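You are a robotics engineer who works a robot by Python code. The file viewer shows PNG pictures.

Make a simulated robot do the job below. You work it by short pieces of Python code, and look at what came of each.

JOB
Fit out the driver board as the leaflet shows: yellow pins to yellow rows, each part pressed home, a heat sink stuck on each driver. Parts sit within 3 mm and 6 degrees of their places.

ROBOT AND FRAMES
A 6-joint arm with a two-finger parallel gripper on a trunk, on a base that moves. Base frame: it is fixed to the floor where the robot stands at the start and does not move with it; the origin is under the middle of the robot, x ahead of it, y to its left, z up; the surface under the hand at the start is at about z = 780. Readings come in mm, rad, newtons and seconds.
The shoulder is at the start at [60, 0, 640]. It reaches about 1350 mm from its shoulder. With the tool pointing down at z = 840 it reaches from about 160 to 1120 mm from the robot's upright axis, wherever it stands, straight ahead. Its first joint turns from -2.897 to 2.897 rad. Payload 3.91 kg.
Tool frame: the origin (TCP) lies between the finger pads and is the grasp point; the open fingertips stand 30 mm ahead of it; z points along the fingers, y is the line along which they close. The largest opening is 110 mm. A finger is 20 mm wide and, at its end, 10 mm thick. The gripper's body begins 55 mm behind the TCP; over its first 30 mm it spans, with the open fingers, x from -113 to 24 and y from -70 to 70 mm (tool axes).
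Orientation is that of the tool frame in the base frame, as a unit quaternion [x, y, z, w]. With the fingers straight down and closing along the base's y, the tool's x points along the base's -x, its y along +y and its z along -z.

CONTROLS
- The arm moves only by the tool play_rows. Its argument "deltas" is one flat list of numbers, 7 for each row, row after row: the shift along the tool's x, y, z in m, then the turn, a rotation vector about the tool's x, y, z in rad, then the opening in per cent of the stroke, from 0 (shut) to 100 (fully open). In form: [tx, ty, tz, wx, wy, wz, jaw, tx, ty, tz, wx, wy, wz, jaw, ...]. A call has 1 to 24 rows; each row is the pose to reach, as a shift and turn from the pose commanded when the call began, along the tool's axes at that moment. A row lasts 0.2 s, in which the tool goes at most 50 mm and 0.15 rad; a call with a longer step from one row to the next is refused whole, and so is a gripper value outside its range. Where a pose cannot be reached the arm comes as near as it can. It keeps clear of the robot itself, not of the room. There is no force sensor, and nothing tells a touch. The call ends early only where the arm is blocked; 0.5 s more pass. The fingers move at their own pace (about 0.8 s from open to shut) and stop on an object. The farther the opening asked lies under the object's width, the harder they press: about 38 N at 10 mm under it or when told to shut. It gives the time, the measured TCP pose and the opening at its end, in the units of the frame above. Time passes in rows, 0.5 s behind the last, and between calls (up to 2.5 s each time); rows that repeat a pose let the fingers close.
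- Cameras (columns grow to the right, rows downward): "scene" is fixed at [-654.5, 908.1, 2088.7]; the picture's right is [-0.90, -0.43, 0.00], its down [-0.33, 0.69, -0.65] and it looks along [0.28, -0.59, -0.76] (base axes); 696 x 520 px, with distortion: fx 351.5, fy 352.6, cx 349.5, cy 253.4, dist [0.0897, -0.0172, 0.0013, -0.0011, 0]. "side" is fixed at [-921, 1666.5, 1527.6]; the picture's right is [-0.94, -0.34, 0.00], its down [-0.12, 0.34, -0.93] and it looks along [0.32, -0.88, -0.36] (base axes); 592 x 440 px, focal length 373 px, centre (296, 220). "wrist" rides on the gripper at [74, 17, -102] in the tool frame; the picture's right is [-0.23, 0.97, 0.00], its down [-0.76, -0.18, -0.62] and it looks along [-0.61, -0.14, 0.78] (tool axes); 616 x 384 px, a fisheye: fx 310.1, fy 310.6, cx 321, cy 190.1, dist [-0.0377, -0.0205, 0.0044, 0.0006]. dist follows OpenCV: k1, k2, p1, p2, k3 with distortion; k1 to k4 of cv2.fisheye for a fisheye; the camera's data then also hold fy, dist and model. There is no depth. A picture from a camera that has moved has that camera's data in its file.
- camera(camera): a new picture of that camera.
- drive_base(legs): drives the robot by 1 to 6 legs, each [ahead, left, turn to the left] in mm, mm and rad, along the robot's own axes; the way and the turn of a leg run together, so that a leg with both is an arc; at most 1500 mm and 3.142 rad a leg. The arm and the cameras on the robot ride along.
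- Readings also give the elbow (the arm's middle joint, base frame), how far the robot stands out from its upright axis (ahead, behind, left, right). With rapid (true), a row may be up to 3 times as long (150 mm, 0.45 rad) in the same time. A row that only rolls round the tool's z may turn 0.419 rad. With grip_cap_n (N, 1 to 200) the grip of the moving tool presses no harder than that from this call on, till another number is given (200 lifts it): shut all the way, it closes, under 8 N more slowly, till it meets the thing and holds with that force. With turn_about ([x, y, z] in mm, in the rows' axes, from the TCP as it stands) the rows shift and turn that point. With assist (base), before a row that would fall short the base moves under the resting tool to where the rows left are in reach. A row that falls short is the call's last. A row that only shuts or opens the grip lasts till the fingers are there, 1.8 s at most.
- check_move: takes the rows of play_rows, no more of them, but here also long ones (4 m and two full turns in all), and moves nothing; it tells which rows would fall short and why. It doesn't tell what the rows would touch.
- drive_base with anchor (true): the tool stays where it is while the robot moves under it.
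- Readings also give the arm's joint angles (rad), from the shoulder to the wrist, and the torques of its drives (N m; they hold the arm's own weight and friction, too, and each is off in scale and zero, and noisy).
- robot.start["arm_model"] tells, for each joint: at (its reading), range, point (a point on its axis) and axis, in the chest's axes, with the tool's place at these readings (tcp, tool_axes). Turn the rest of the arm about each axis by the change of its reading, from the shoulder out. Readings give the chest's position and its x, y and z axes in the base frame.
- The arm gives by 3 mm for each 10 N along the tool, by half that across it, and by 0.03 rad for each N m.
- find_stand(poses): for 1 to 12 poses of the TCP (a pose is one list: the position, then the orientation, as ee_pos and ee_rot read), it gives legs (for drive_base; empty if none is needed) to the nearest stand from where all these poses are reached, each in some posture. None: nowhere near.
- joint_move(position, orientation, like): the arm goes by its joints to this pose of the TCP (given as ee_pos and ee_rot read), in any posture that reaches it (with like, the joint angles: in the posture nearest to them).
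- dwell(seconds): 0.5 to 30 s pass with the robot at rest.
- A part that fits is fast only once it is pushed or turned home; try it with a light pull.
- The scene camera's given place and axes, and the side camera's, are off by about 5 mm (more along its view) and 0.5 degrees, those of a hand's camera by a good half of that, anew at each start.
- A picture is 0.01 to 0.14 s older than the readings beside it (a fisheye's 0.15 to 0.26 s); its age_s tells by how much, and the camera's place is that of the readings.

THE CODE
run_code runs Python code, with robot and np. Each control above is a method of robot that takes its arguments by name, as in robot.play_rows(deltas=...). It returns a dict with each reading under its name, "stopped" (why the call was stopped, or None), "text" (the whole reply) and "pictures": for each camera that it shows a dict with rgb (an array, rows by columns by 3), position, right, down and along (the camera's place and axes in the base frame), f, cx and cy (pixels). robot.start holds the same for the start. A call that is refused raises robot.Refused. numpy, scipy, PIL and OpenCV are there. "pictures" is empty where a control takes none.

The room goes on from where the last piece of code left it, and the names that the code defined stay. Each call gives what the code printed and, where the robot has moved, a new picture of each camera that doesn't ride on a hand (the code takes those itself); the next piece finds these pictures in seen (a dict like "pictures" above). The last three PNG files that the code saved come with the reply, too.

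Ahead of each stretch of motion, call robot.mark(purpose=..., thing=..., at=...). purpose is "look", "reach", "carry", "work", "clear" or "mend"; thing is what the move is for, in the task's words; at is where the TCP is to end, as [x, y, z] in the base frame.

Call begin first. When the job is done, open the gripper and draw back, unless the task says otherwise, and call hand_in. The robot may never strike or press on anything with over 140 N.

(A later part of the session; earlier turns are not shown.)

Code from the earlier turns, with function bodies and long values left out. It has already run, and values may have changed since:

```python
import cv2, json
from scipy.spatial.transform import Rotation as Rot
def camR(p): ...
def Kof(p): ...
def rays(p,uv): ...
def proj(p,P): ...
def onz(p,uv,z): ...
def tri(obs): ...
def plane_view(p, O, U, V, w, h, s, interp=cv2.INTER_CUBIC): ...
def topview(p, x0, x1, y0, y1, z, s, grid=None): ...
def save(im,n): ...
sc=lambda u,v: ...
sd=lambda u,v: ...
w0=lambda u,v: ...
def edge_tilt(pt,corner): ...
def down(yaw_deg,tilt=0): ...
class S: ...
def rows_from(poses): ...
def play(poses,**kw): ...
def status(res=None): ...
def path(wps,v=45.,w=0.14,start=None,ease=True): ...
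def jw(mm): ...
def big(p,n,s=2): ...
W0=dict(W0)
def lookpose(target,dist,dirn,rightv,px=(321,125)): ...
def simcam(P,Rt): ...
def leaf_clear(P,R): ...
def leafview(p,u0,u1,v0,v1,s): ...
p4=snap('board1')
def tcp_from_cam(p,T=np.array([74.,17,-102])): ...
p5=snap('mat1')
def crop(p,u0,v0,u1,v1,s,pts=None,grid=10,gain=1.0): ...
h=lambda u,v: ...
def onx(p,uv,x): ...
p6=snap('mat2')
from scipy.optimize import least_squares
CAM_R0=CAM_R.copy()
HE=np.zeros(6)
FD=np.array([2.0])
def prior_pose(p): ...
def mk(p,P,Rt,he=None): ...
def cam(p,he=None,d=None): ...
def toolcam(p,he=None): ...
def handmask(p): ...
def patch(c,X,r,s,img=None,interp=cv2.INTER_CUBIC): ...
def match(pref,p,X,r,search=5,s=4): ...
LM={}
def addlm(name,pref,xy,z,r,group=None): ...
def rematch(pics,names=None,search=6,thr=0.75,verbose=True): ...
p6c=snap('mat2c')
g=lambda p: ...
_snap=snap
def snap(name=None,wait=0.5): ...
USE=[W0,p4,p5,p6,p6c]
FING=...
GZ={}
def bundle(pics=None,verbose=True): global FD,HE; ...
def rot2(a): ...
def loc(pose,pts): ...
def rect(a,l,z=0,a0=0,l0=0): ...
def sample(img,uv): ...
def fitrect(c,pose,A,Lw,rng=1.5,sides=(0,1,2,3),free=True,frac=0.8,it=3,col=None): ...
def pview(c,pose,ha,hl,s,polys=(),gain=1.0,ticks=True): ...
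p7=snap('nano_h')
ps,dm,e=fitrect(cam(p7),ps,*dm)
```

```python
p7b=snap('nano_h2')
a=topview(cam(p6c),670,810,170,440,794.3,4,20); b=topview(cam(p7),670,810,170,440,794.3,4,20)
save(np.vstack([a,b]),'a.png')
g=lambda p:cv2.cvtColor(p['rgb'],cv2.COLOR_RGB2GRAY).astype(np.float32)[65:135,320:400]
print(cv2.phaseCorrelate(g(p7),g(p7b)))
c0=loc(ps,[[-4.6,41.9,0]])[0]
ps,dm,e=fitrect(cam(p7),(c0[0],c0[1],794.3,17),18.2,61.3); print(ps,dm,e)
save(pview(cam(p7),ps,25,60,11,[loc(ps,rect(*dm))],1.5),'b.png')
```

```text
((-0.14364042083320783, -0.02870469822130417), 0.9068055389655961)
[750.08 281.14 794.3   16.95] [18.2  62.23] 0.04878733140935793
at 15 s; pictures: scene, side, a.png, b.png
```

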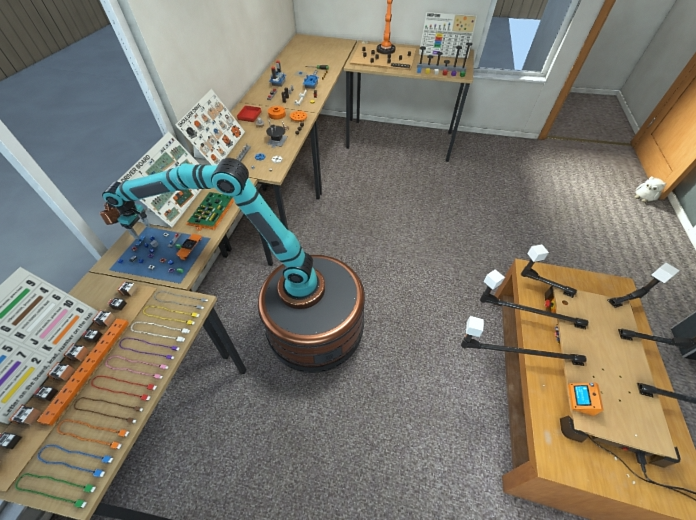

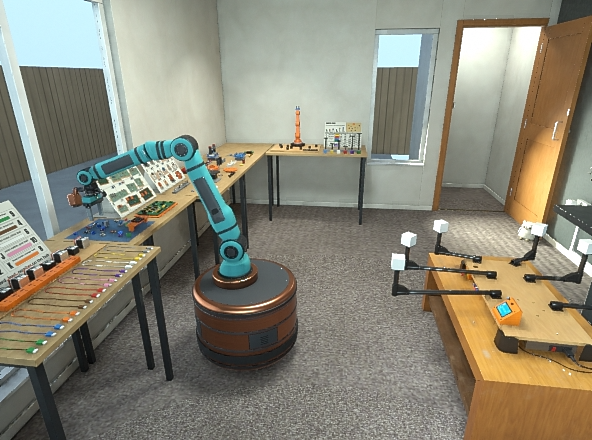

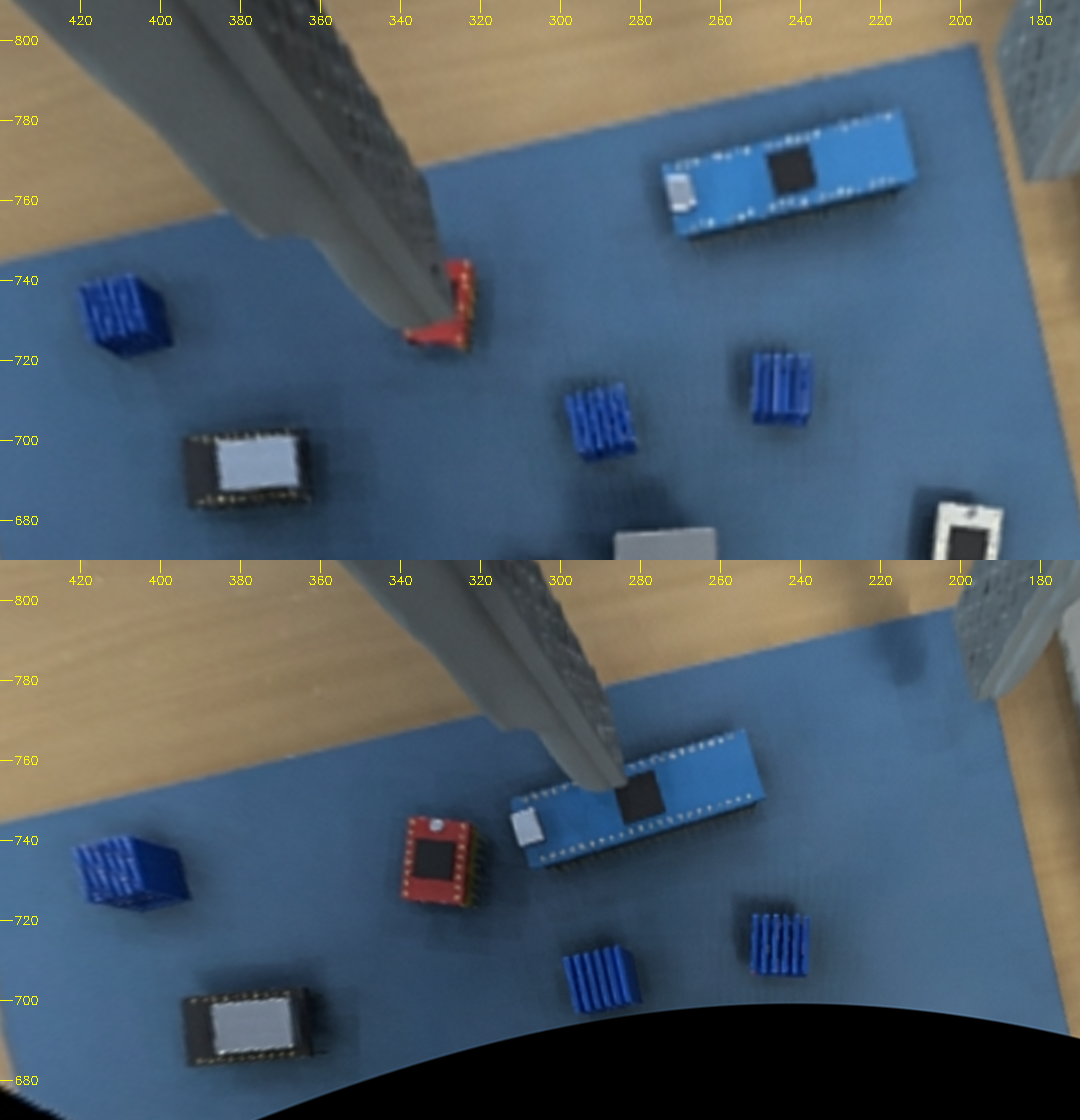

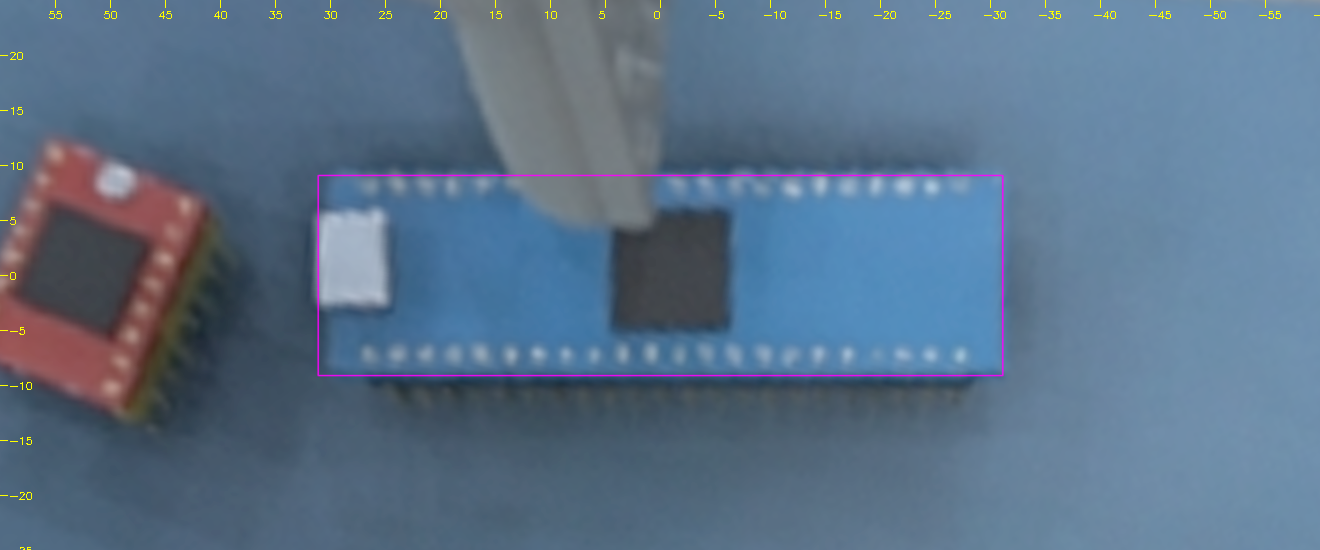

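```python
LM['chipN']['on']=False
nano=ps.copy(); nano[:2]=loc(ps,[[0,-0.7,0]])[0,:2]
robot.mark(purpose='reach',thing='processor module',at=[float(nano[0]),float(nano[1]),821])
y=nano[3]+90
play(path([(np.array([756,270,852.]),down(58),jw(50)),(np.array([nano[0],nano[1],840.]),down(y),jw(28))])); 
p8=snap('nano_h3'); status(); USE.append(p8)
big(p8,'a.png')
ps8,dm8,e=fitrect(cam(p8),nano,18.2,61.2); print(ps8,dm8,e,cam(p8)['P'])
save(pview(cam(p8),nano,25,60,11,[loc(ps8,rect(*dm8))],1.3),'b.png')
```

```text
t 19.2 pos [750.2, 280.9, 841.9] err [-0.09  0.43  1.9 ] roterr(deg) [-0.07 -0.09  0.14] gap 28.4 q [-0.386, 0.286, 0.0, 1.637, -0.002, 1.216, -1.482] tq [-1.77, -45.36, 0.77, -20.37, 0.39, -0.14, -0.15]
[750.92 280.48 794.3   16.72] [18.03 63.45] 0.14791868035797556 [750.22 280.87 841.63]
at 19 s; pictures: scene, side, a.png, b.png
```

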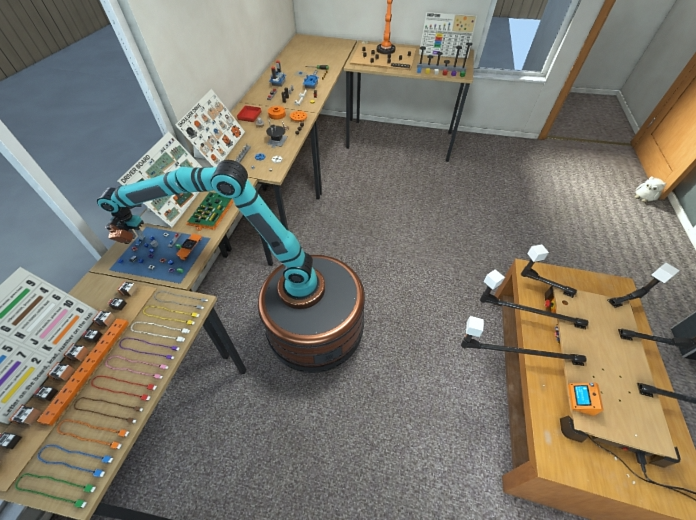

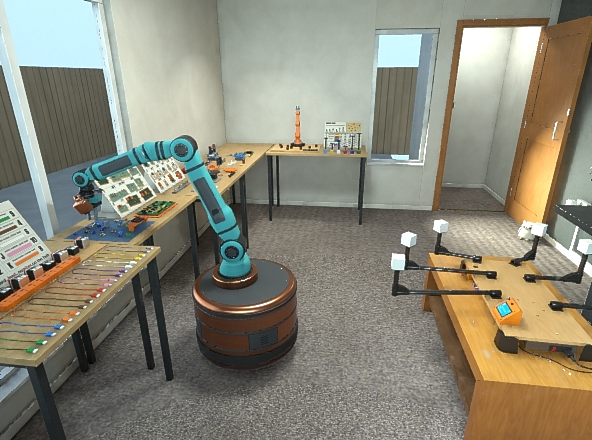

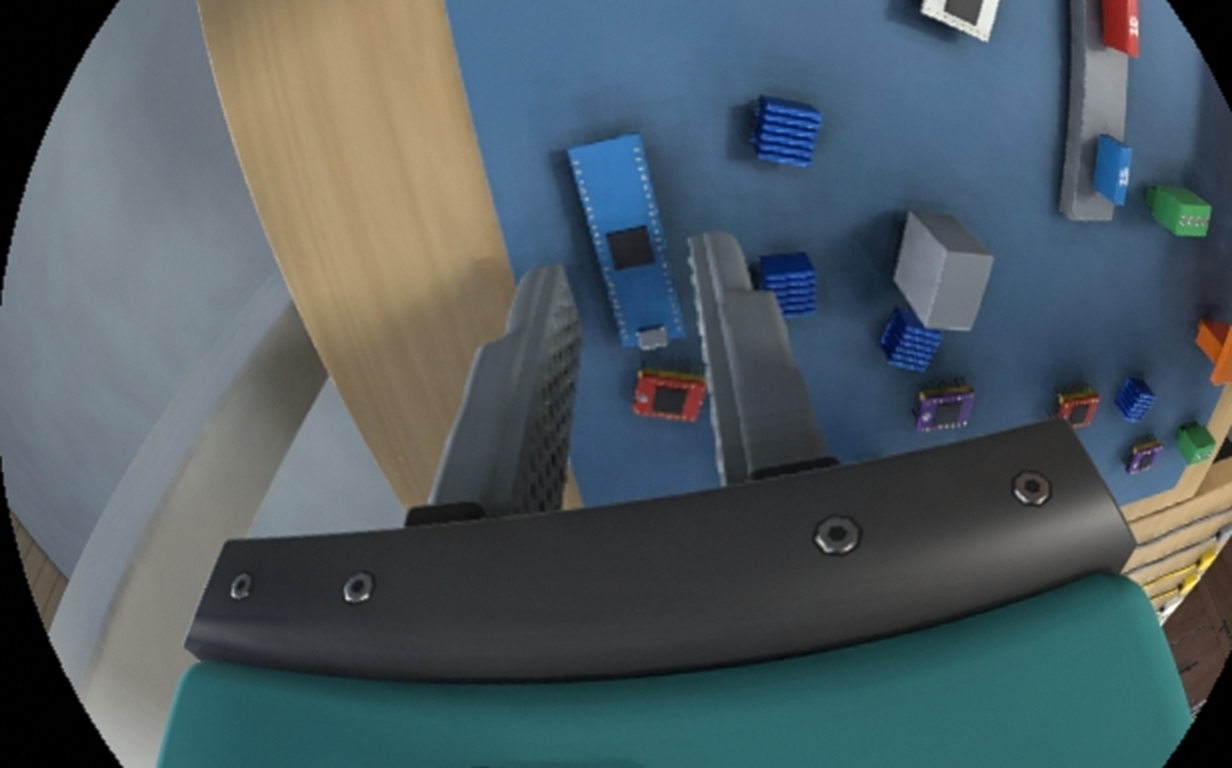

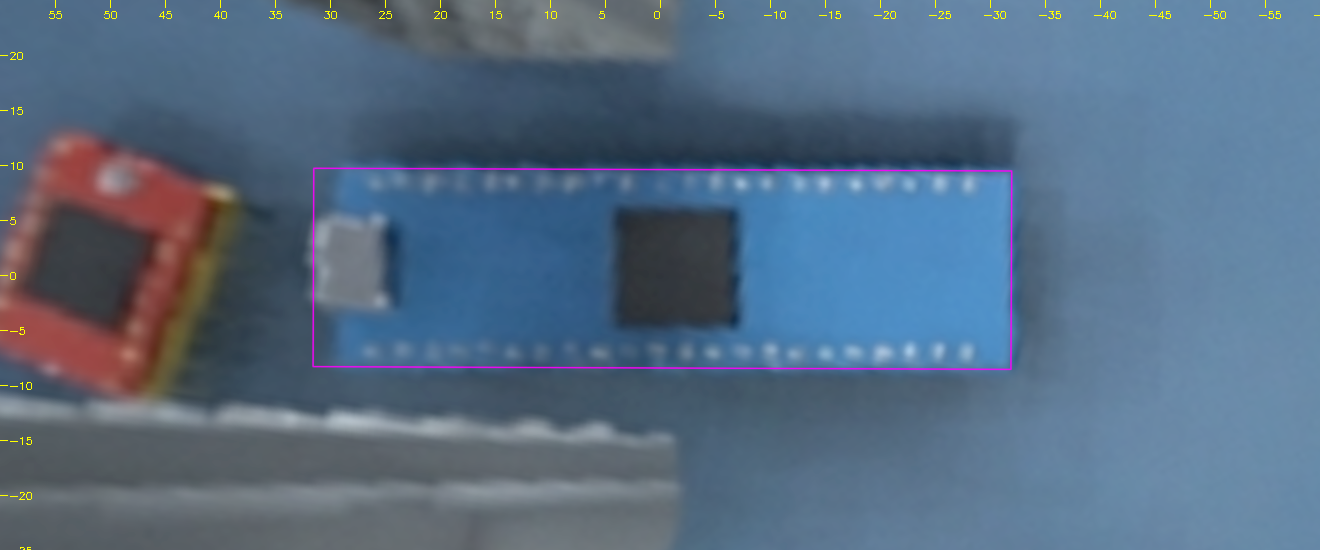

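```python
def addlm2(name,pref,X,r,group=None):
    X=np.array(X,float); uv=proj(cam(pref),X)[0]
    LM[name]=dict(ref=pref,uv=uv,r=r,group=group,obs={id(pref):(pref,uv,1.)},X=X,on=True)
addlm2('chipN2',p8,loc(nano,[[0.7,-1.5,1.2]])[0],6.5)
addlm2('chipR',p7,[734.5,331,795.5],6.5)
addlm2('relay',p6c,onz(cam(p6c),[h(677,60)],812)[0],13)
rematch([p7,p7b,p8],['chipN2'],thr=0.6); rematch([W0,p7,p8],['chipR']); rematch([p8],['chipP']); rematch([W0,p5,p8],['relay'],thr=0.7)
g=28.4/2+FD[0]
tips=np.array([[x,y,30] for y in(-g,g) for x in(10,-10)],float)
uv=proj(toolcam(p8),tips); print(uv)
save(crop(p8,255,105,380,175,11,uv,grid=5),'a.png')
```

```text
chipR [('start', 0.85, [-0.1, -0.1]), ('nano_h3', 0.97, [-1.9, -1.7])]
relay [('start', 0.76, [1.8, 0.5]), ('mat1', 0.89, [-0.2, 3.0]), ('nano_h3', 0.64, [-7.8, -0.1])]
[[278.02 131.75]
 [289.51 165.62]
 [346.03 117.69]
 [353.29 153.48]]
at 19 s; pictures: a.png
```

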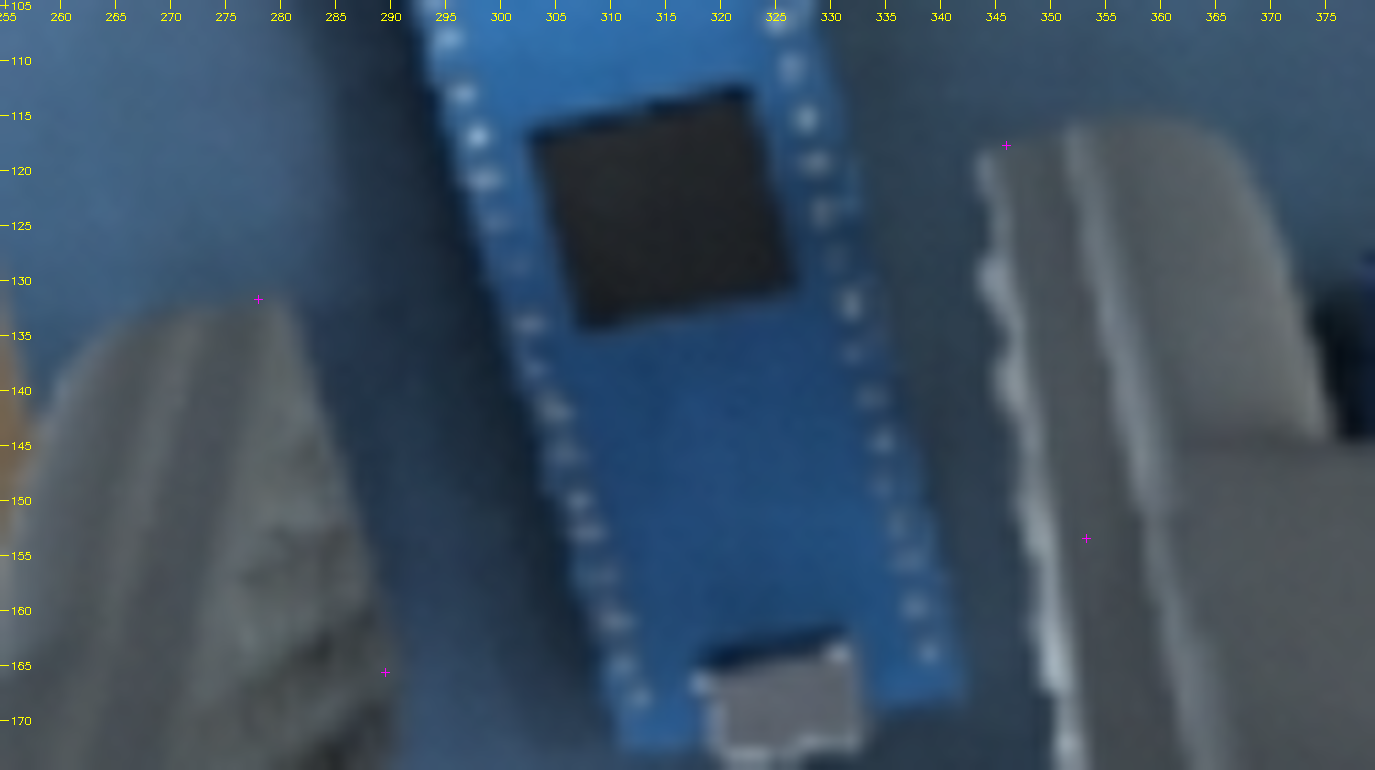

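```python
FING+= [(28.4,-1,10,(280.7,131.3)),(28.4,-1,-10,(290.5,166)),(28.4,1,10,(343.2,118.2))]
tc=toolcam(p8,np.zeros(6))
def f(x):
    P=np.array([[x[0]+xx/10*x[4],x[1]+s*(g/2+x[3]),x[2]] for g,s,xx,_ in FING])
    P=(P-[0,0,30])@Rot.from_rotvec([x[5],0,x[6]]).as_matrix().T+[0,0,30]
    return (proj(tc,P)-np.array([q[3] for q in FING])).ravel()
s=least_squares(f,[0,0,30,0,10,0,0]); print(s.x,np.degrees(s.x[5:]),np.sqrt(np.diag(np.linalg.inv(s.jac.T@s.jac)))*0.4); print(s.fun.reshape(-1,2).T)
# pin pitch scale check
def pinline(c,pose,a):
    l=np.arange(-32,32,0.05); P=np.stack([loc(pose,np.c_[np.full_like(l,a+da),l,0*l]) for da in(-.4,0,.4)])
    pr=sample(c['rgb'].astype(np.float32),proj(c,P.reshape(-1,3)).reshape(3,-1,2)).mean(0)[:,0]
    m=(l>-26)&(l<24); pr=pr-cv2.GaussianBlur(pr[None],(0,0),30)[0]
    ps_=np.arange(2.4,2.7,0.001); A=[abs((pr[m]*np.exp(2j*np.pi*l[m]/q)).sum()) for q in ps_]; return ps_[np.argmax(A)]
print(pinline(cam(p8),nano,-7.0),pinline(cam(p8),nano,8.3),pinline(cam(p7),nano,-7.2))
save(np.hstack([pview(cam(q),nano,15,15,14) for q in (p7,p8)]),'a.png')
```

```text
[ 4.38 -1.47 23.8   0.61  9.64 -0.    0.  ] [-0.24  0.27] [0.27 0.09 0.49 0.15 0.08 0.01 0.  ]
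[[-0.19 -0.02  0.2  -0.06 -0.19  0.26 -0.36 -0.06 -0.73  0.84  0.31]
 [-0.05  0.24  0.22  0.6  -0.03  0.22 -0.03 -0.58  0.11 -0.81  0.12]]
2.5659999999999816 2.5679999999999814 2.553999999999983
at 19 s; pictures: a.png
```

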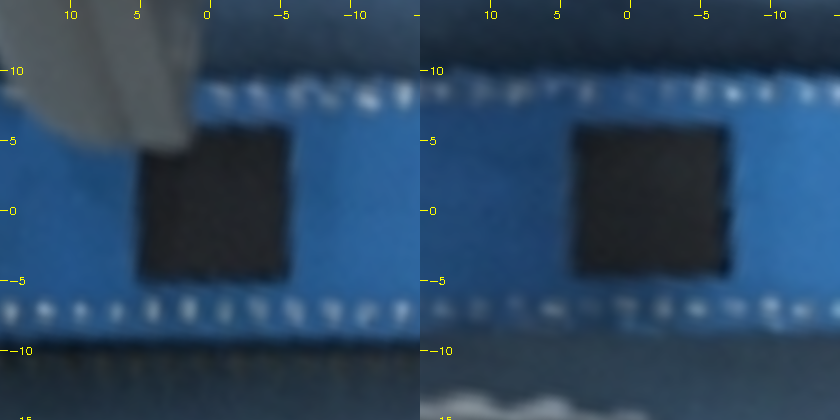

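```python
FW=np.array([9.7])
def bundle(pics=None,verbose=True):
    global HE,FD,FW
    pics=pics or USE
    names=[n for n,l in LM.items() if sum(id(p) in l['obs'] for p in pics)>=2 or (l['group'] and any(id(p) in l['obs'] for p in pics))]
    groups=sorted({LM[n]['group'] for n in names if LM[n]['group']})
    for g in groups: GZ.setdefault(g,np.mean([LM[n]['X'][2] for n in names if LM[n]['group']==g]))
    x0=np.r_[HE,FD,FW,np.concatenate([p.get('d',np.zeros(6)) for p in pics]),np.concatenate([LM[n]['X'] for n in names]),[GZ[g] for g in groups]]
    o1=8;o2=8+6*len(pics);o3=o2+3*len(names)
    ob=[[(k,LM[n]['obs'][id(p)][1]) for k,n in enumerate(names) if id(p) in LM[n]['obs']] for p in pics]
    FX=lambda fd,fw:np.array([[x/10*fw,s*(g/2+fd),30] for g,s,x,_ in FING]); FU=np.array([f[3] for f in FING])
    def res(x,detail=False):
        he=x[:6]; X=x[o2:o3].reshape(-1,3); out=[(CAM_R0.T@he[:3])/[3,3,7],he[3:]/0.005,((proj(toolcam(W0,he),FX(x[6],x[7]))-FU)/0.5).ravel(),[x[6]/2,(x[7]-10)/0.5]]
        det=[]
        for i,p in enumerate(pics):
            d=x[o1+6*i:o1+6*i+6]; sg=p.get('sig',(0.6,0.002)); out+=[d[:3]/sg[0],d[3:]/sg[1]]
            if ob[i]:
                e=proj(cam(p,he,d),X[[k for k,_ in ob[i]]])-np.array([u for _,u in ob[i]]); det.append((p['name'],[names[k] for k,_ in ob[i]],e))
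                e=e/0.25; out.append((e/(1+(e/3)**2)**0.25).ravel())
        for k,n in enumerate(names):
            if LM[n]['group']: out.append([(X[k,2]-x[o3+groups.index(LM[n]['group'])])/0.1])
        return det if detail else np.concatenate(out)
    sc_=np.ones(len(x0)); sc_[3:6]=0.003
    for i in range(len(pics)): sc_[o1+6*i+3:o1+6*i+6]=0.003
    sol=least_squares(res,x0,x_scale=sc_,max_nfev=15); x=sol.x
    HE=x[:6].copy(); FD=x[6:7].copy(); FW=x[7:8].copy()
    for i,p in enumerate(pics): p['d']=x[o1+6*i:o1+6*i+6].copy()
    for k,n in enumerate(names): LM[n]['X']=x[o2+3*k:o2+3*k+3].copy()
    for k,g in enumerate(groups): GZ[g]=x[o3+k]
    cov=np.linalg.pinv(sol.jac.T@sol.jac); sd_=np.sqrt(np.diag(cov))
    if verbose:
        print('cost',round(sol.cost,1),'HE',HE[:3],np.degrees(HE[3:]),'+-',sd_[:3],'FD',FD,FW,{g:(float(round(GZ[g],2)),float(round(sd_[o3+k],2))) for k,g in enumerate(groups)})
        dd={nm:(ns,e) for nm,ns,e in res(x,True)}
        for p in pics:
            ns,e=dd.get(p['name'],([],np.zeros((1,2))))
            print(' ',p['name'],p['d'][:3],np.degrees(p['d'][3:]),len(ns),'rms %.2f'%np.sqrt((e**2).mean()),[(n,np.round(v,1).tolist()) for n,v in zip(ns,e) if np.abs(v).max()>0.6])
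        if verbose>1:
            for k,n in enumerate(names): print('  ',n,LM[n]['X'],sd_[o2+3*k:o2+3*k+3])
LM['relay']['on']=False; LM['relay']['obs']={}
l=LM['chipN2']; l['uv']=proj(cam(p8),loc(nano,[[0.75,-1.45,0]]))[0]; l['obs']={id(p8):(p8,l['uv'],1),id(p7):(p7,proj(cam(p7),loc(nano,[[0.65,-0.3,0]]))[0],1)}; l['on']=False
bundle(verbose=2)
print(pinline(cam(p8),(*nano[:2],791.5,nano[3]),-7.0),pinline(cam(p7),(*nano[:2],791.5,nano[3]),-7.2))
```

```text
cost 13.0 HE [-4.05  0.9   5.82] [-0.05 -0.   -0.37] +- [0.5  0.38 0.6 ] FD [0.7] [9.68] {'mat': (780.38, 2.05), 'pcb': (795.3, 1.71)}
  start [0.08 0.22 0.22] [ 0.05 -0.02 -0.03] 9 rms 0.05 []
  board1 [11.19 -4.29  2.85] [-0.13 -0.51  0.2 ] 8 rms 0.03 []
  mat1 [ 0.67  2.09 -0.25] [-0.02  0.03  0.02] 10 rms 0.07 []
  mat2 [-0.53  0.48 -0.45] [-0.01  0.04 -0.  ] 5 rms 0.02 []
  mat2c [-0.01 -0.08  0.03] [-0.01 -0.    0.02] 4 rms 0.02 []
  nano_h [-0.27 -0.19  0.01] [ 0.02  0.   -0.01] 4 rms 0.03 []
  nano_h3 [ 0.2  -0.09 -0.19] [-0.01 -0.01  0.  ] 2 rms 0.03 []
   W1 [568.19  26.85 795.31] [0.89 0.77 1.71]
   Pu1 [575.59  -7.24 795.32] [0.89 0.78 1.71]
   W2 [582.98 -40.27 795.29] [0.9  0.82 1.71]
   R2 [614.42   1.41 795.3 ] [0.9  0.75 1.71]
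   Pu2 [621.82 -31.78 795.31] [0.89 0.76 1.71]
   RELAY [ 587.69 -103.59  795.29] [0.96 0.98 1.72]
   10A [644.2  -88.97 795.3 ] [0.97 0.93 1.71]
   15A [ 652.71 -128.22  795.31] [1.04 1.09 1.72]
   matFR [808.36 192.4  780.38] [1.65 0.85 2.06]
   chipN [768.18 242.33 792.19] [0.77 0.53 1.23]
   chipW [675.25 198.79 791.91] [0.61 0.46 1.07]
   can [695.24 373.74 794.05] [0.62 1.12 1.53]
   chipP [638.15 330.17 791.7 ] [0.76 1.04 1.47]
   matFL [746.79 466.54 780.38] [1.05 2.21 2.05]
   chipN2 [751.55 279.61 793.78] [0.53 0.67 1.52]
   chipR [736.02 330.47 792.87] [0.48 1.17 1.57]
2.5389999999999846 2.5209999999999866
at 19 s; pictures: none, as the robot has not moved
```

```python
nano=np.array([751.4,280.0,791.3,16.8])
a8=fitrect(cam(p8),nano,18,61,sides=(0,1,2),free=False); a7=fitrect(cam(p7),nano,18,61,sides=(0,1,2),free=False); print(a8,a7)
nano=a8[0]
bias=cam(p8)['P']-S.p; print(bias)
G=np.array([nano[0],nano[1],818.0-0.7])
robot.mark(purpose='reach',thing='processor module',at=[float(v) for v in G])
R=down(nano[3]+90)
play(path([(G,R,jw(28))],v=14)+[(G,R,jw(28)),(G,R,0.)])
p9=snap('nano_g'); status()
print(cam(p9)['P'])
save(crop(p9,250,70,390,220,8,grid=10,gain=1.3),'a.png')
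```

```text
(array([751.22, 281.02, 791.3 ,  16.89]), array([18., 61.]), 0.09695323465550362) (array([751.78, 280.54, 791.3 ,  16.93]), array([18., 61.]), 0.054376155760908235)
[0.13 0.31 1.44]
t 21.2 pos [752.0, 280.0, 818.3] err [ 0.78 -1.02  1.  ] roterr(deg) [-0.18  0.14 -0.31] gap 16.4 q [-0.386, 0.3, 0.0, 1.662, -0.002, 1.18, -1.473] tq [-1.81, -45.83, 0.58, -20.46, 0.43, -0.15, -0.15]
[751.22 280.97 818.08]
at 21 s; pictures: scene, side, a.png
```

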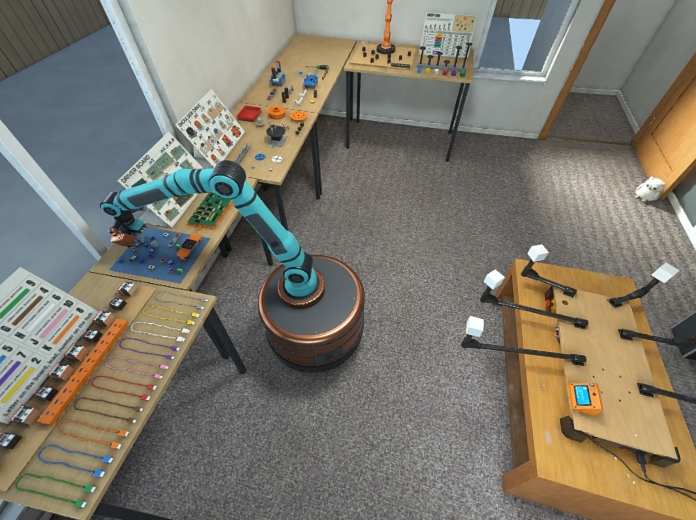

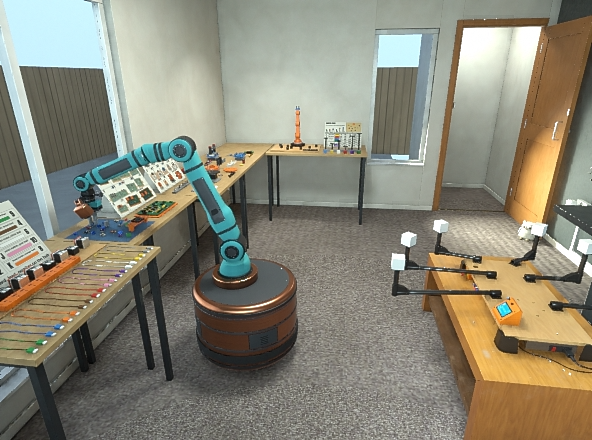

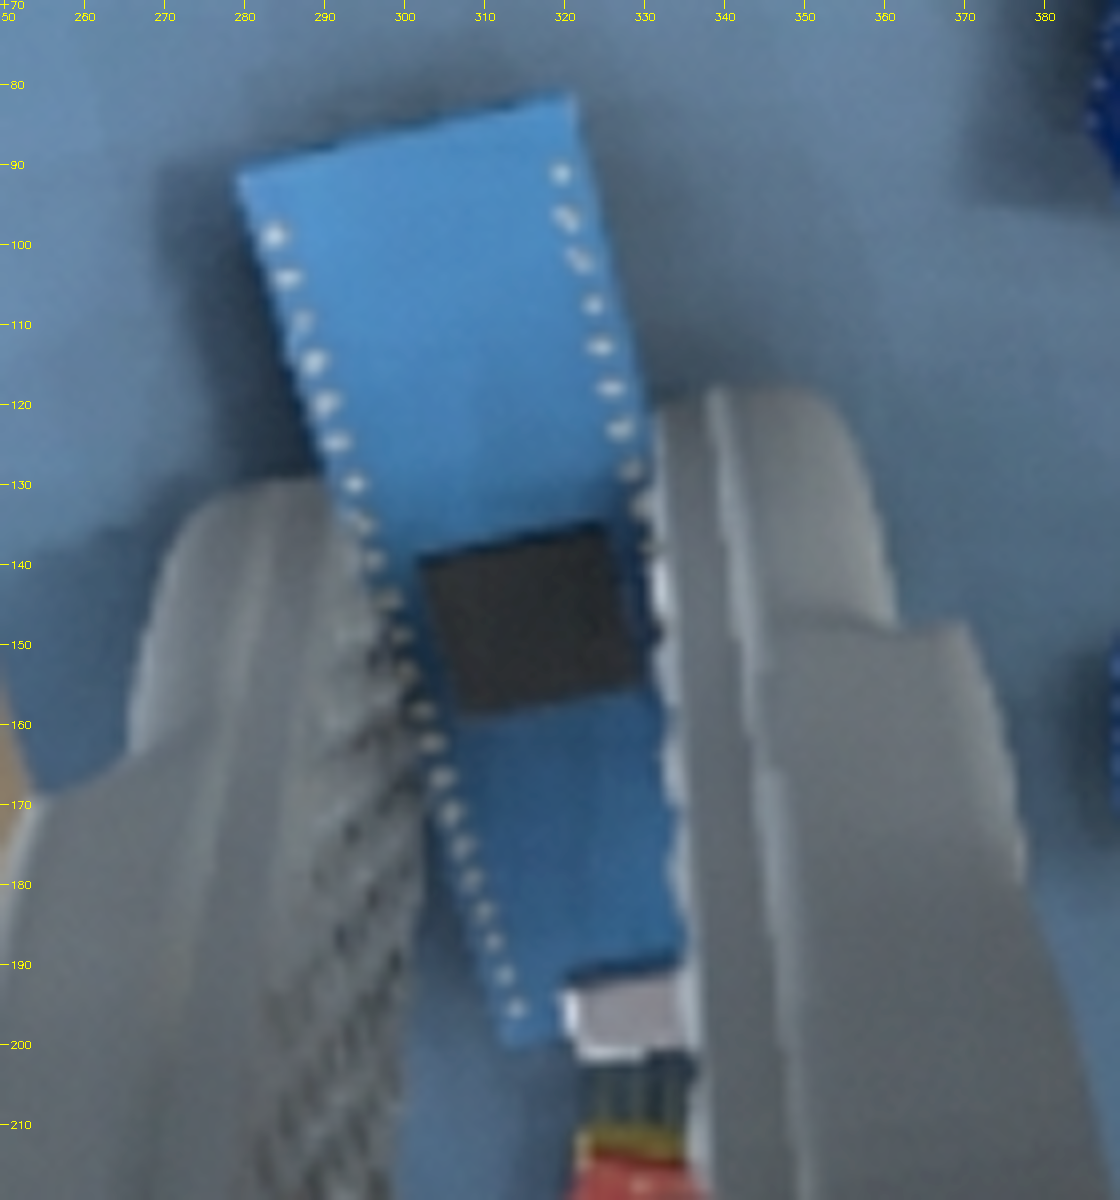

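```python
def handcam(p): return mk(p,np.zeros(3),down(0))
def blob(p,uv,r=2,ch=0):
    im=cv2.GaussianBlur(p['rgb'][...,ch].astype(np.float32),(0,0),0.7); u,v=np.array(uv,float)
    for _ in range(4):
        g=np.mgrid[-r:r+.01:.25,-r:r+.01:.25]; P=sample(im,np.stack([u+g[1],v+g[0]],-1)); w=np.maximum(P-np.percentile(P,55),0)*np.exp(-(g**2).sum(0)/(r*r))
        u+=(w*g[1]).sum()/w.sum(); v+=(w*g[0]).sum()/w.sum()
    return np.array([u,v])
hc=handcam(p9)
pins=np.array([[(-10.5+i)*2.54,s*7.62,0] for s,idx in((-1,list(range(0,9))+list(range(14,22))),(1,range(0,7))) for i in idx])
x=np.array([0,0,-26.5,0,0,0.])
def pose6(x,P): return Rot.from_euler('zyx',x[3:],degrees=True).apply(P)+x[:3]
s=least_squares(lambda x:(proj(hc,pose6(np.r_[x,0,0],pins[[0,16,17]]))-[[283.7,98.8],[314,195.5],[319.6,91.2]]).ravel(),x[:4]); print(s.x,s.fun)
x=np.r_[s.x,0,0]
uv=np.array([blob(p9,u) for u in proj(hc,pose6(x,pins))])
for n in (4,6):
    s=least_squares(lambda x:(proj(hc,pose6(np.r_[x,0,0][:6],pins))-uv).ravel(),x[:n]); print(s.x,np.abs(s.fun).max(),np.sqrt(np.diag(np.linalg.inv(s.jac.T@s.jac)))*0.2)
print(fitrect(hc,(s.x[0]-15,s.x[1],s.x[2],0),31,18,sides=(1,2,3)))
# board in its own axes
d=LM['15A']['X']-LM['10A']['X']; d2=LM['W2']['X']-LM['W1']['X']; print(np.degrees(np.arctan2(d[0],-d[1])),np.degrees(np.arctan2(d2[0],-d2[1])))
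BO=np.array([600,-50,803.,12.3])
save(pview(cam(p4),BO,85,135,5.5,gain=1.4),'a.png'); save(pview(cam(p5),BO,85,135,5.5,gain=1.4),'b.png')
```

```text
[ -0.03   0.09 -24.74   0.14] [ 0.18  0.2  -0.08  0.05 -0.11 -0.24]
[  0.15  -0.14 -25.17  -0.09] 3.19997138890335 [0.07 0.03 0.14 0.06]
[ -0.24  -0.01 -24.39  -0.09   0.54   0.91] 3.144762941344311 [0.15 0.05 0.28 0.06 0.23 0.43]
(array([-15.23,   0.28, -24.39,  -0.01]), array([31.  , 17.67]), 0.07697895104289215)
12.23225571291766 12.426327006044332
at 21 s; pictures: a.png, b.png
```

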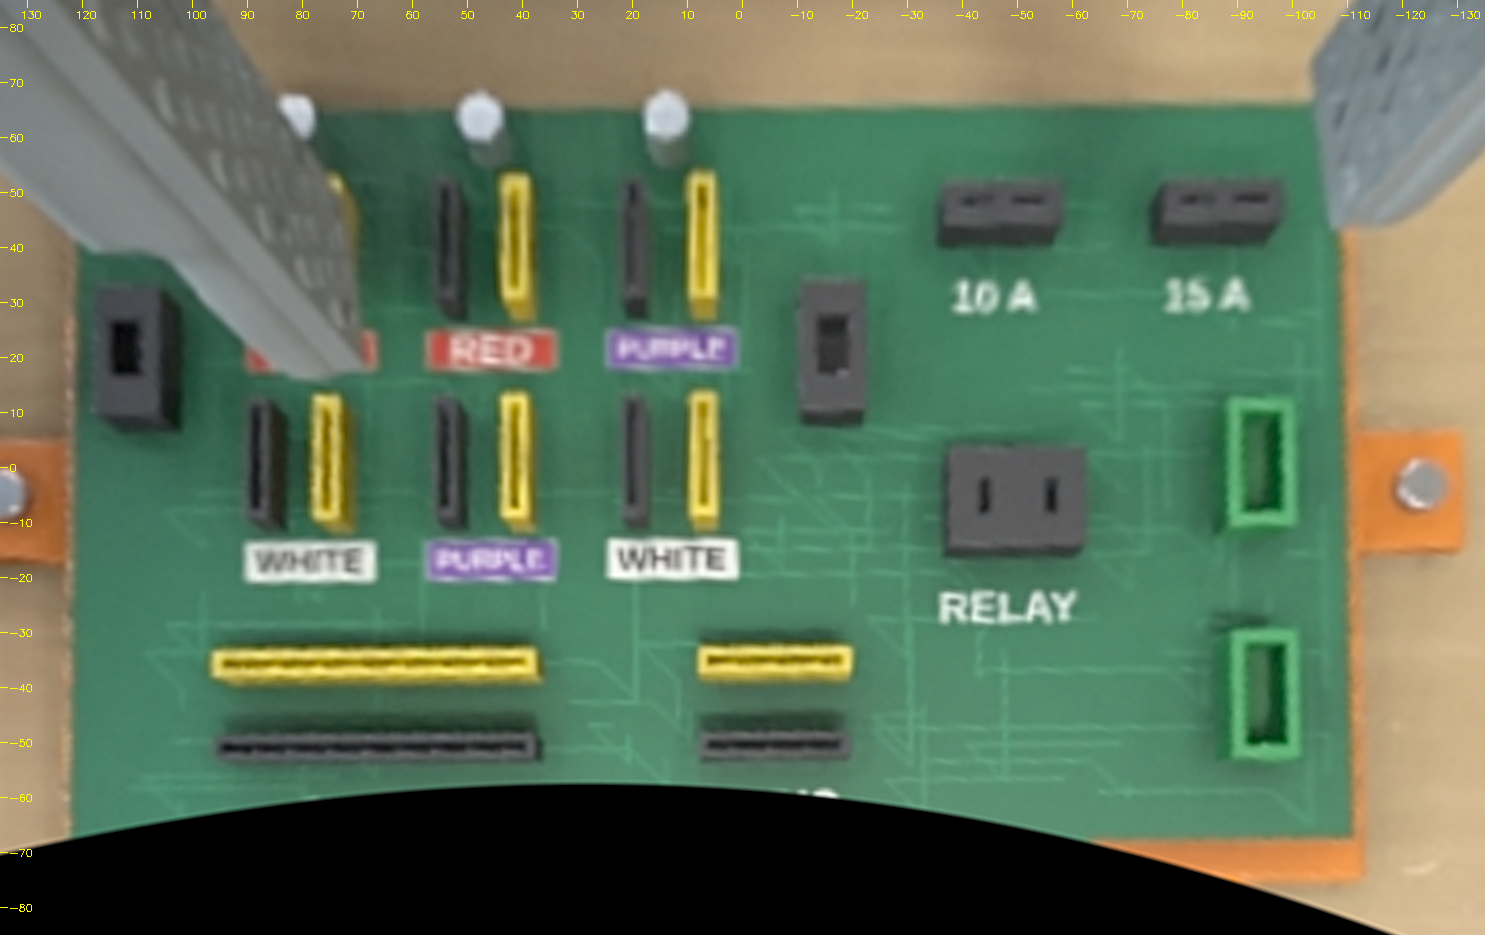

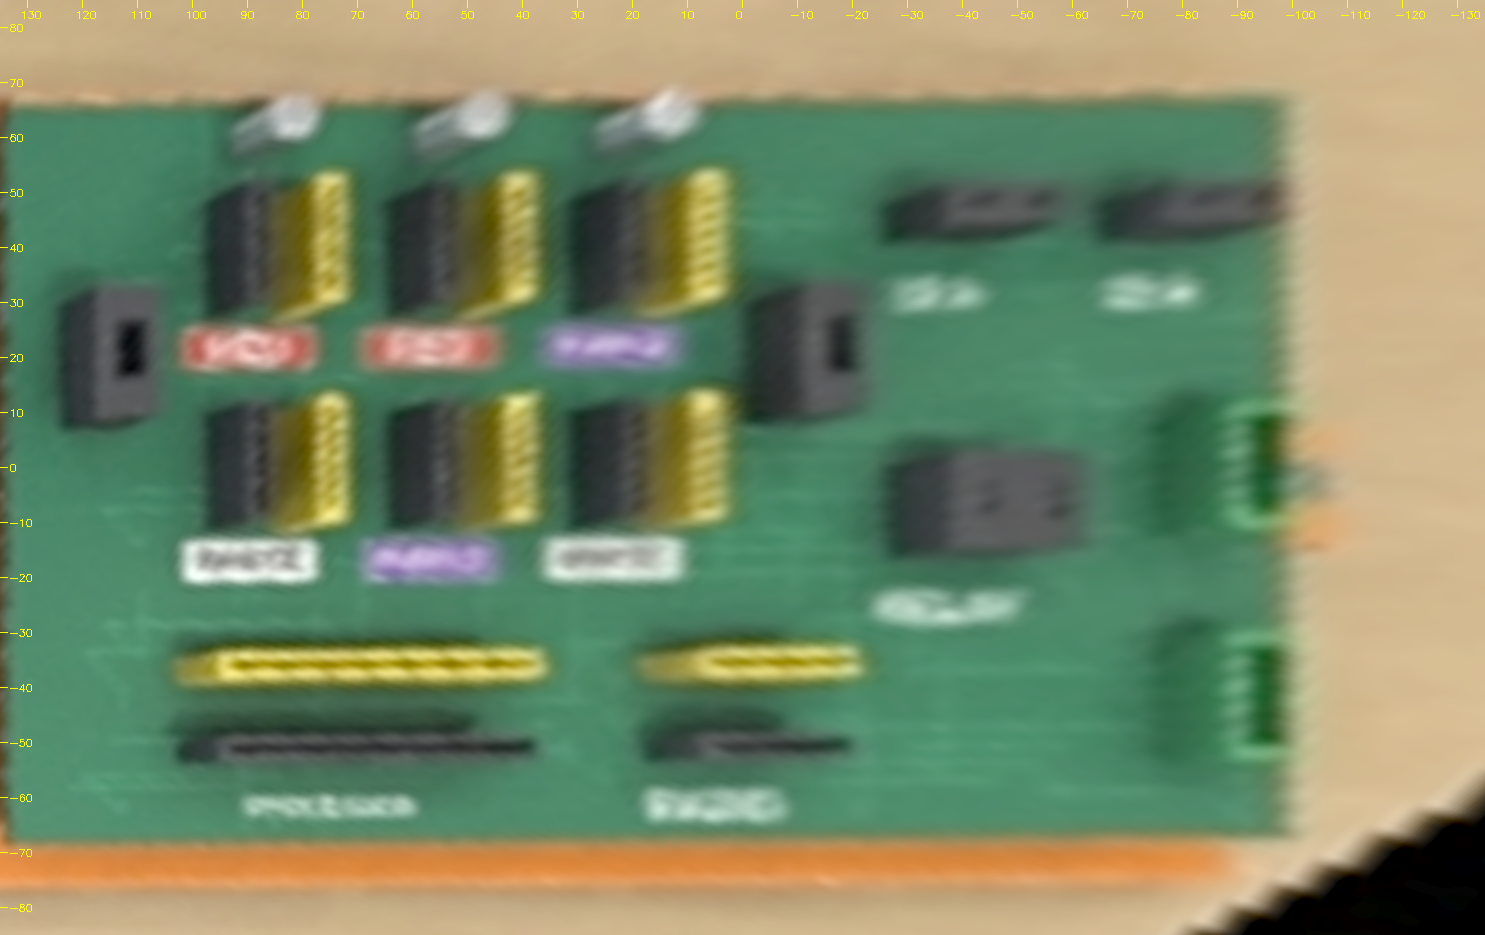

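```python
BYAW=12.3; ZS=803.8
def B(a,l,z=0): return loc((600,-50,0,BYAW),[[a,l,z]])[0]
T=B(-43.2,66.6,846.5); R=down(BYAW+90)
robot.mark(purpose='carry',thing='processor module',at=[float(T[0]),float(T[1]),834.5])
play(path([(S.p+[0,0,30],S.R,0,25),(S.p+[-40,-35,62],S.R,0),(T+[18,24,30],R,0),(T+[0,0,12],R,0,30),(T,R,0,15)]))
p10=snap('nano_s'); status(); USE.append(p10); rematch([p10]); 
big(p10,'a.png')
```

```text
t 24.7 pos [541.3, 4.6, 847.4] err [-2.3  -1.27  0.9 ] roterr(deg) [-0.11  0.23  0.04] gap 16.4 q [-0.01, -0.143, 0.0, 2.129, -0.003, 1.155, -1.775] tq [-1.8, -17.62, 0.45, -20.26, 0.3, -0.08, -0.15]
Pu1 [('nano_s', 0.95, [2.3, 0.6])]
W2 [('nano_s', 0.98, [2.8, 0.7])]
R2 [('nano_s', 0.96, [1.7, 0.7])]
Pu2 [('nano_s', 0.96, [2.2, 0.9])]
at 25 s; pictures: scene, side, a.png
```

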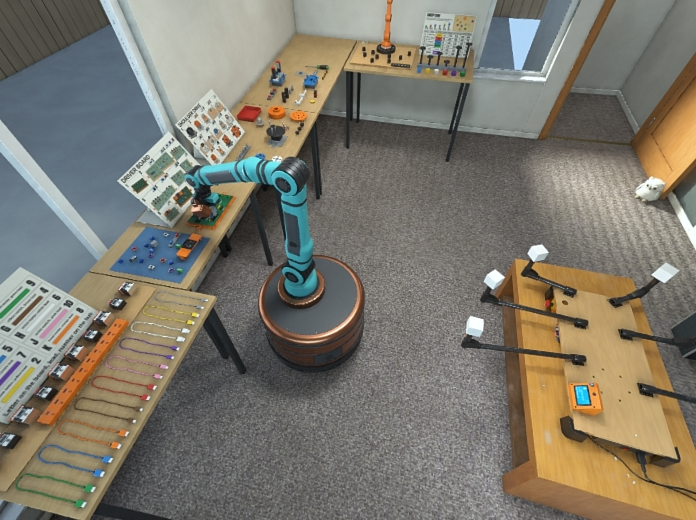

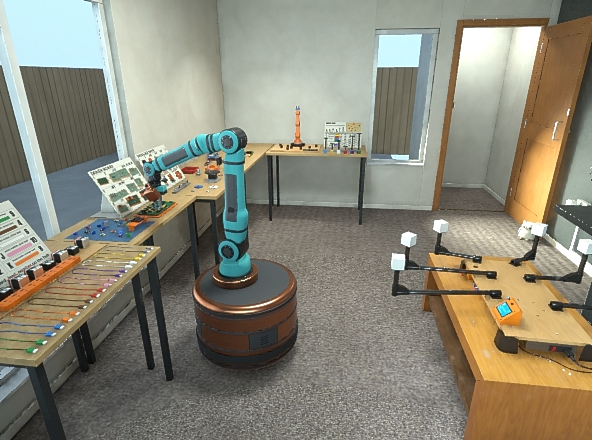

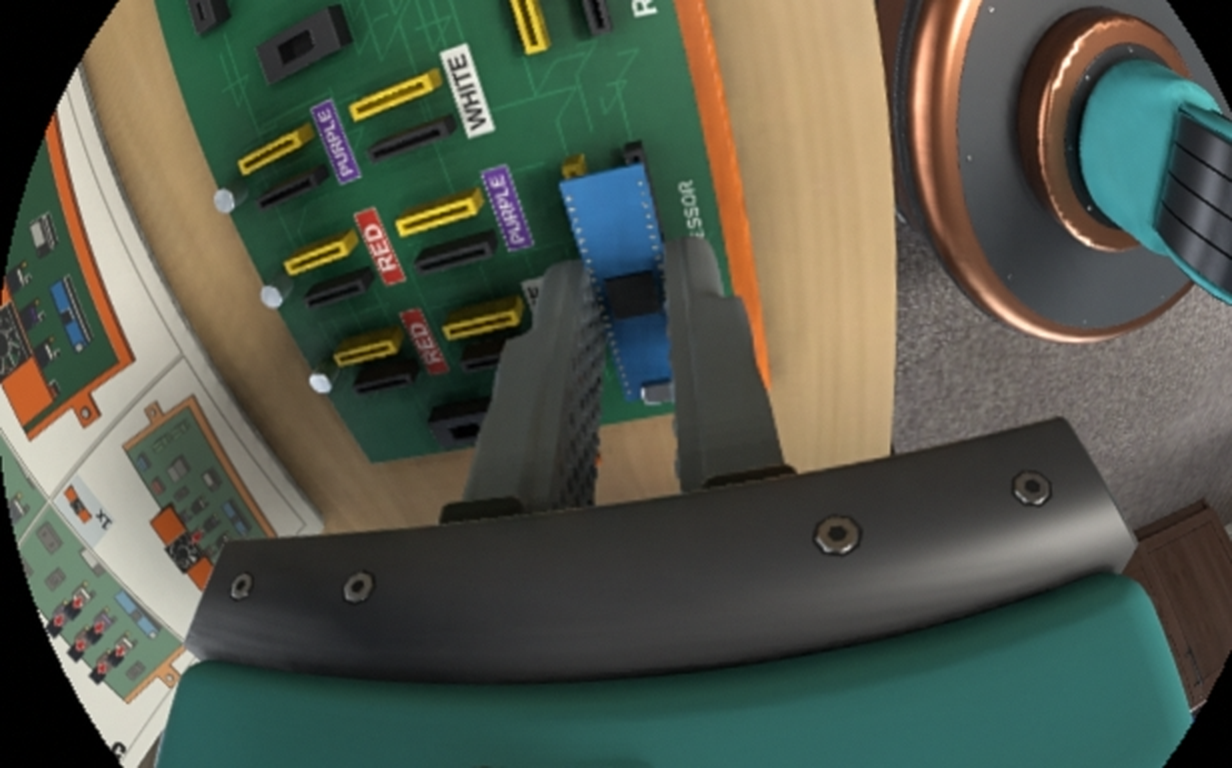

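```python
zp=GZ['pcb']
# landmarks on bare board, from the close picture and from the overview
def auto_lm(p,tag,r=6,n=25,mind=11):
    c=cam(p); s=3; pose=(*B(0,5)[:2],GZ['pcb'],BYAW)
    im=pview(c,pose,75,125,s,ticks=False); ok=pview(dict(c,rgb=255-handmask(p)),pose,75,125,s,ticks=False)>200
    hsv=cv2.cvtColor(im,cv2.COLOR_RGB2HSV); green=(hsv[...,0]>62)&(hsv[...,0]<88)&(hsv[...,1]>70)&(hsv[...,2]>35)&ok
    m=cv2.erode(green.astype(np.uint8),np.ones((int(2*(r+1.5)*s),)*2,np.uint8))
    g=cv2.GaussianBlur(im[...,1].astype(np.float32),(0,0),1.2)
    pts=cv2.goodFeaturesToTrack(g,n,0.1,mind*s,mask=m,blockSize=int(r*s*1.4))
    out=[]
    for k,(i,j) in enumerate([] if pts is None else pts.reshape(-1,2)):
        a,l=75-j/s,5+125-i/s
        if l<-84 and -56<a<16: continue
        addlm2('%s%d'%(tag,k),p,B(a,l,GZ['pcb']),r,'pcb'); out.append('%s%d'%(tag,k))
    return out
bundle(verbose=0)
t1=auto_lm(p4,'t'); t2=auto_lm(p10,'u',mind=9)
addlm2('R1',p10,B(21.5,78.5,GZ['pcb']),5,'pcb')
rematch([W0,p4,p10],t1+t2,search=2.5,thr=0.7); rematch([p5],['R1'],search=3)
bundle()
```

```text
u0 [('board1', 0.9, [0.3, 0.2])]
u1 [('start', 0.84, [0.1, 0.1]), ('board1', 0.8, [-0.1, -0.3])]
u3 [('board1', 0.87, [-0.3, 0.4])]
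u4 [('board1', 0.89, [0.4, 0.1])]
R1 [('mat1', 0.9, [0.3, -0.2])]
cost 17.6 HE [-3.95  0.85  5.48] [-0.1   0.02 -0.34] +- [0.46 0.36 0.52] FD [0.78] [9.7] {'mat': (780.75, 1.99), 'pcb': (795.2, 0.89)}
  start [-0.12  0.22  0.05] [ 0.05  0.01 -0.07] 10 rms 0.06 []
  board1 [ 9.64 -4.66  2.3 ] [ 0.15 -1.06  0.23] 12 rms 0.09 []
  mat1 [ 0.35  2.29 -0.11] [ 0.02 -0.02 -0.01] 11 rms 0.08 []
  mat2 [-0.61  0.56 -0.48] [ 0.    0.04 -0.02] 5 rms 0.02 []
  mat2c [-0.08 -0.    0.  ] [-0.    0.    0.01] 4 rms 0.02 []
  nano_h [-0.33 -0.13  0.  ] [ 0.02  0.   -0.  ] 4 rms 0.03 []
  nano_h3 [ 0.17 -0.01 -0.09] [-0.01 -0.01  0.  ] 2 rms 0.02 []
  nano_s [ 0.4  -0.23  0.11] [-0.03  0.01  0.01] 10 rms 0.08 []
at 25 s; pictures: none, as the robot has not moved
```

```python
zs=GZ['pcb']+8.5
pose=(*B(-20,45)[:2],zs,BYAW)
save(np.vstack([pview(cam(p10),pose,42,65,10,gain=1.5),pview(cam(p4),pose,42,65,10,gain=1.5)]),'a.png')
print(zs,cam(p10)['P'])
```

```text
803.6958078232026 [541.95   4.83 847.52]
at 25 s; pictures: a.png
```

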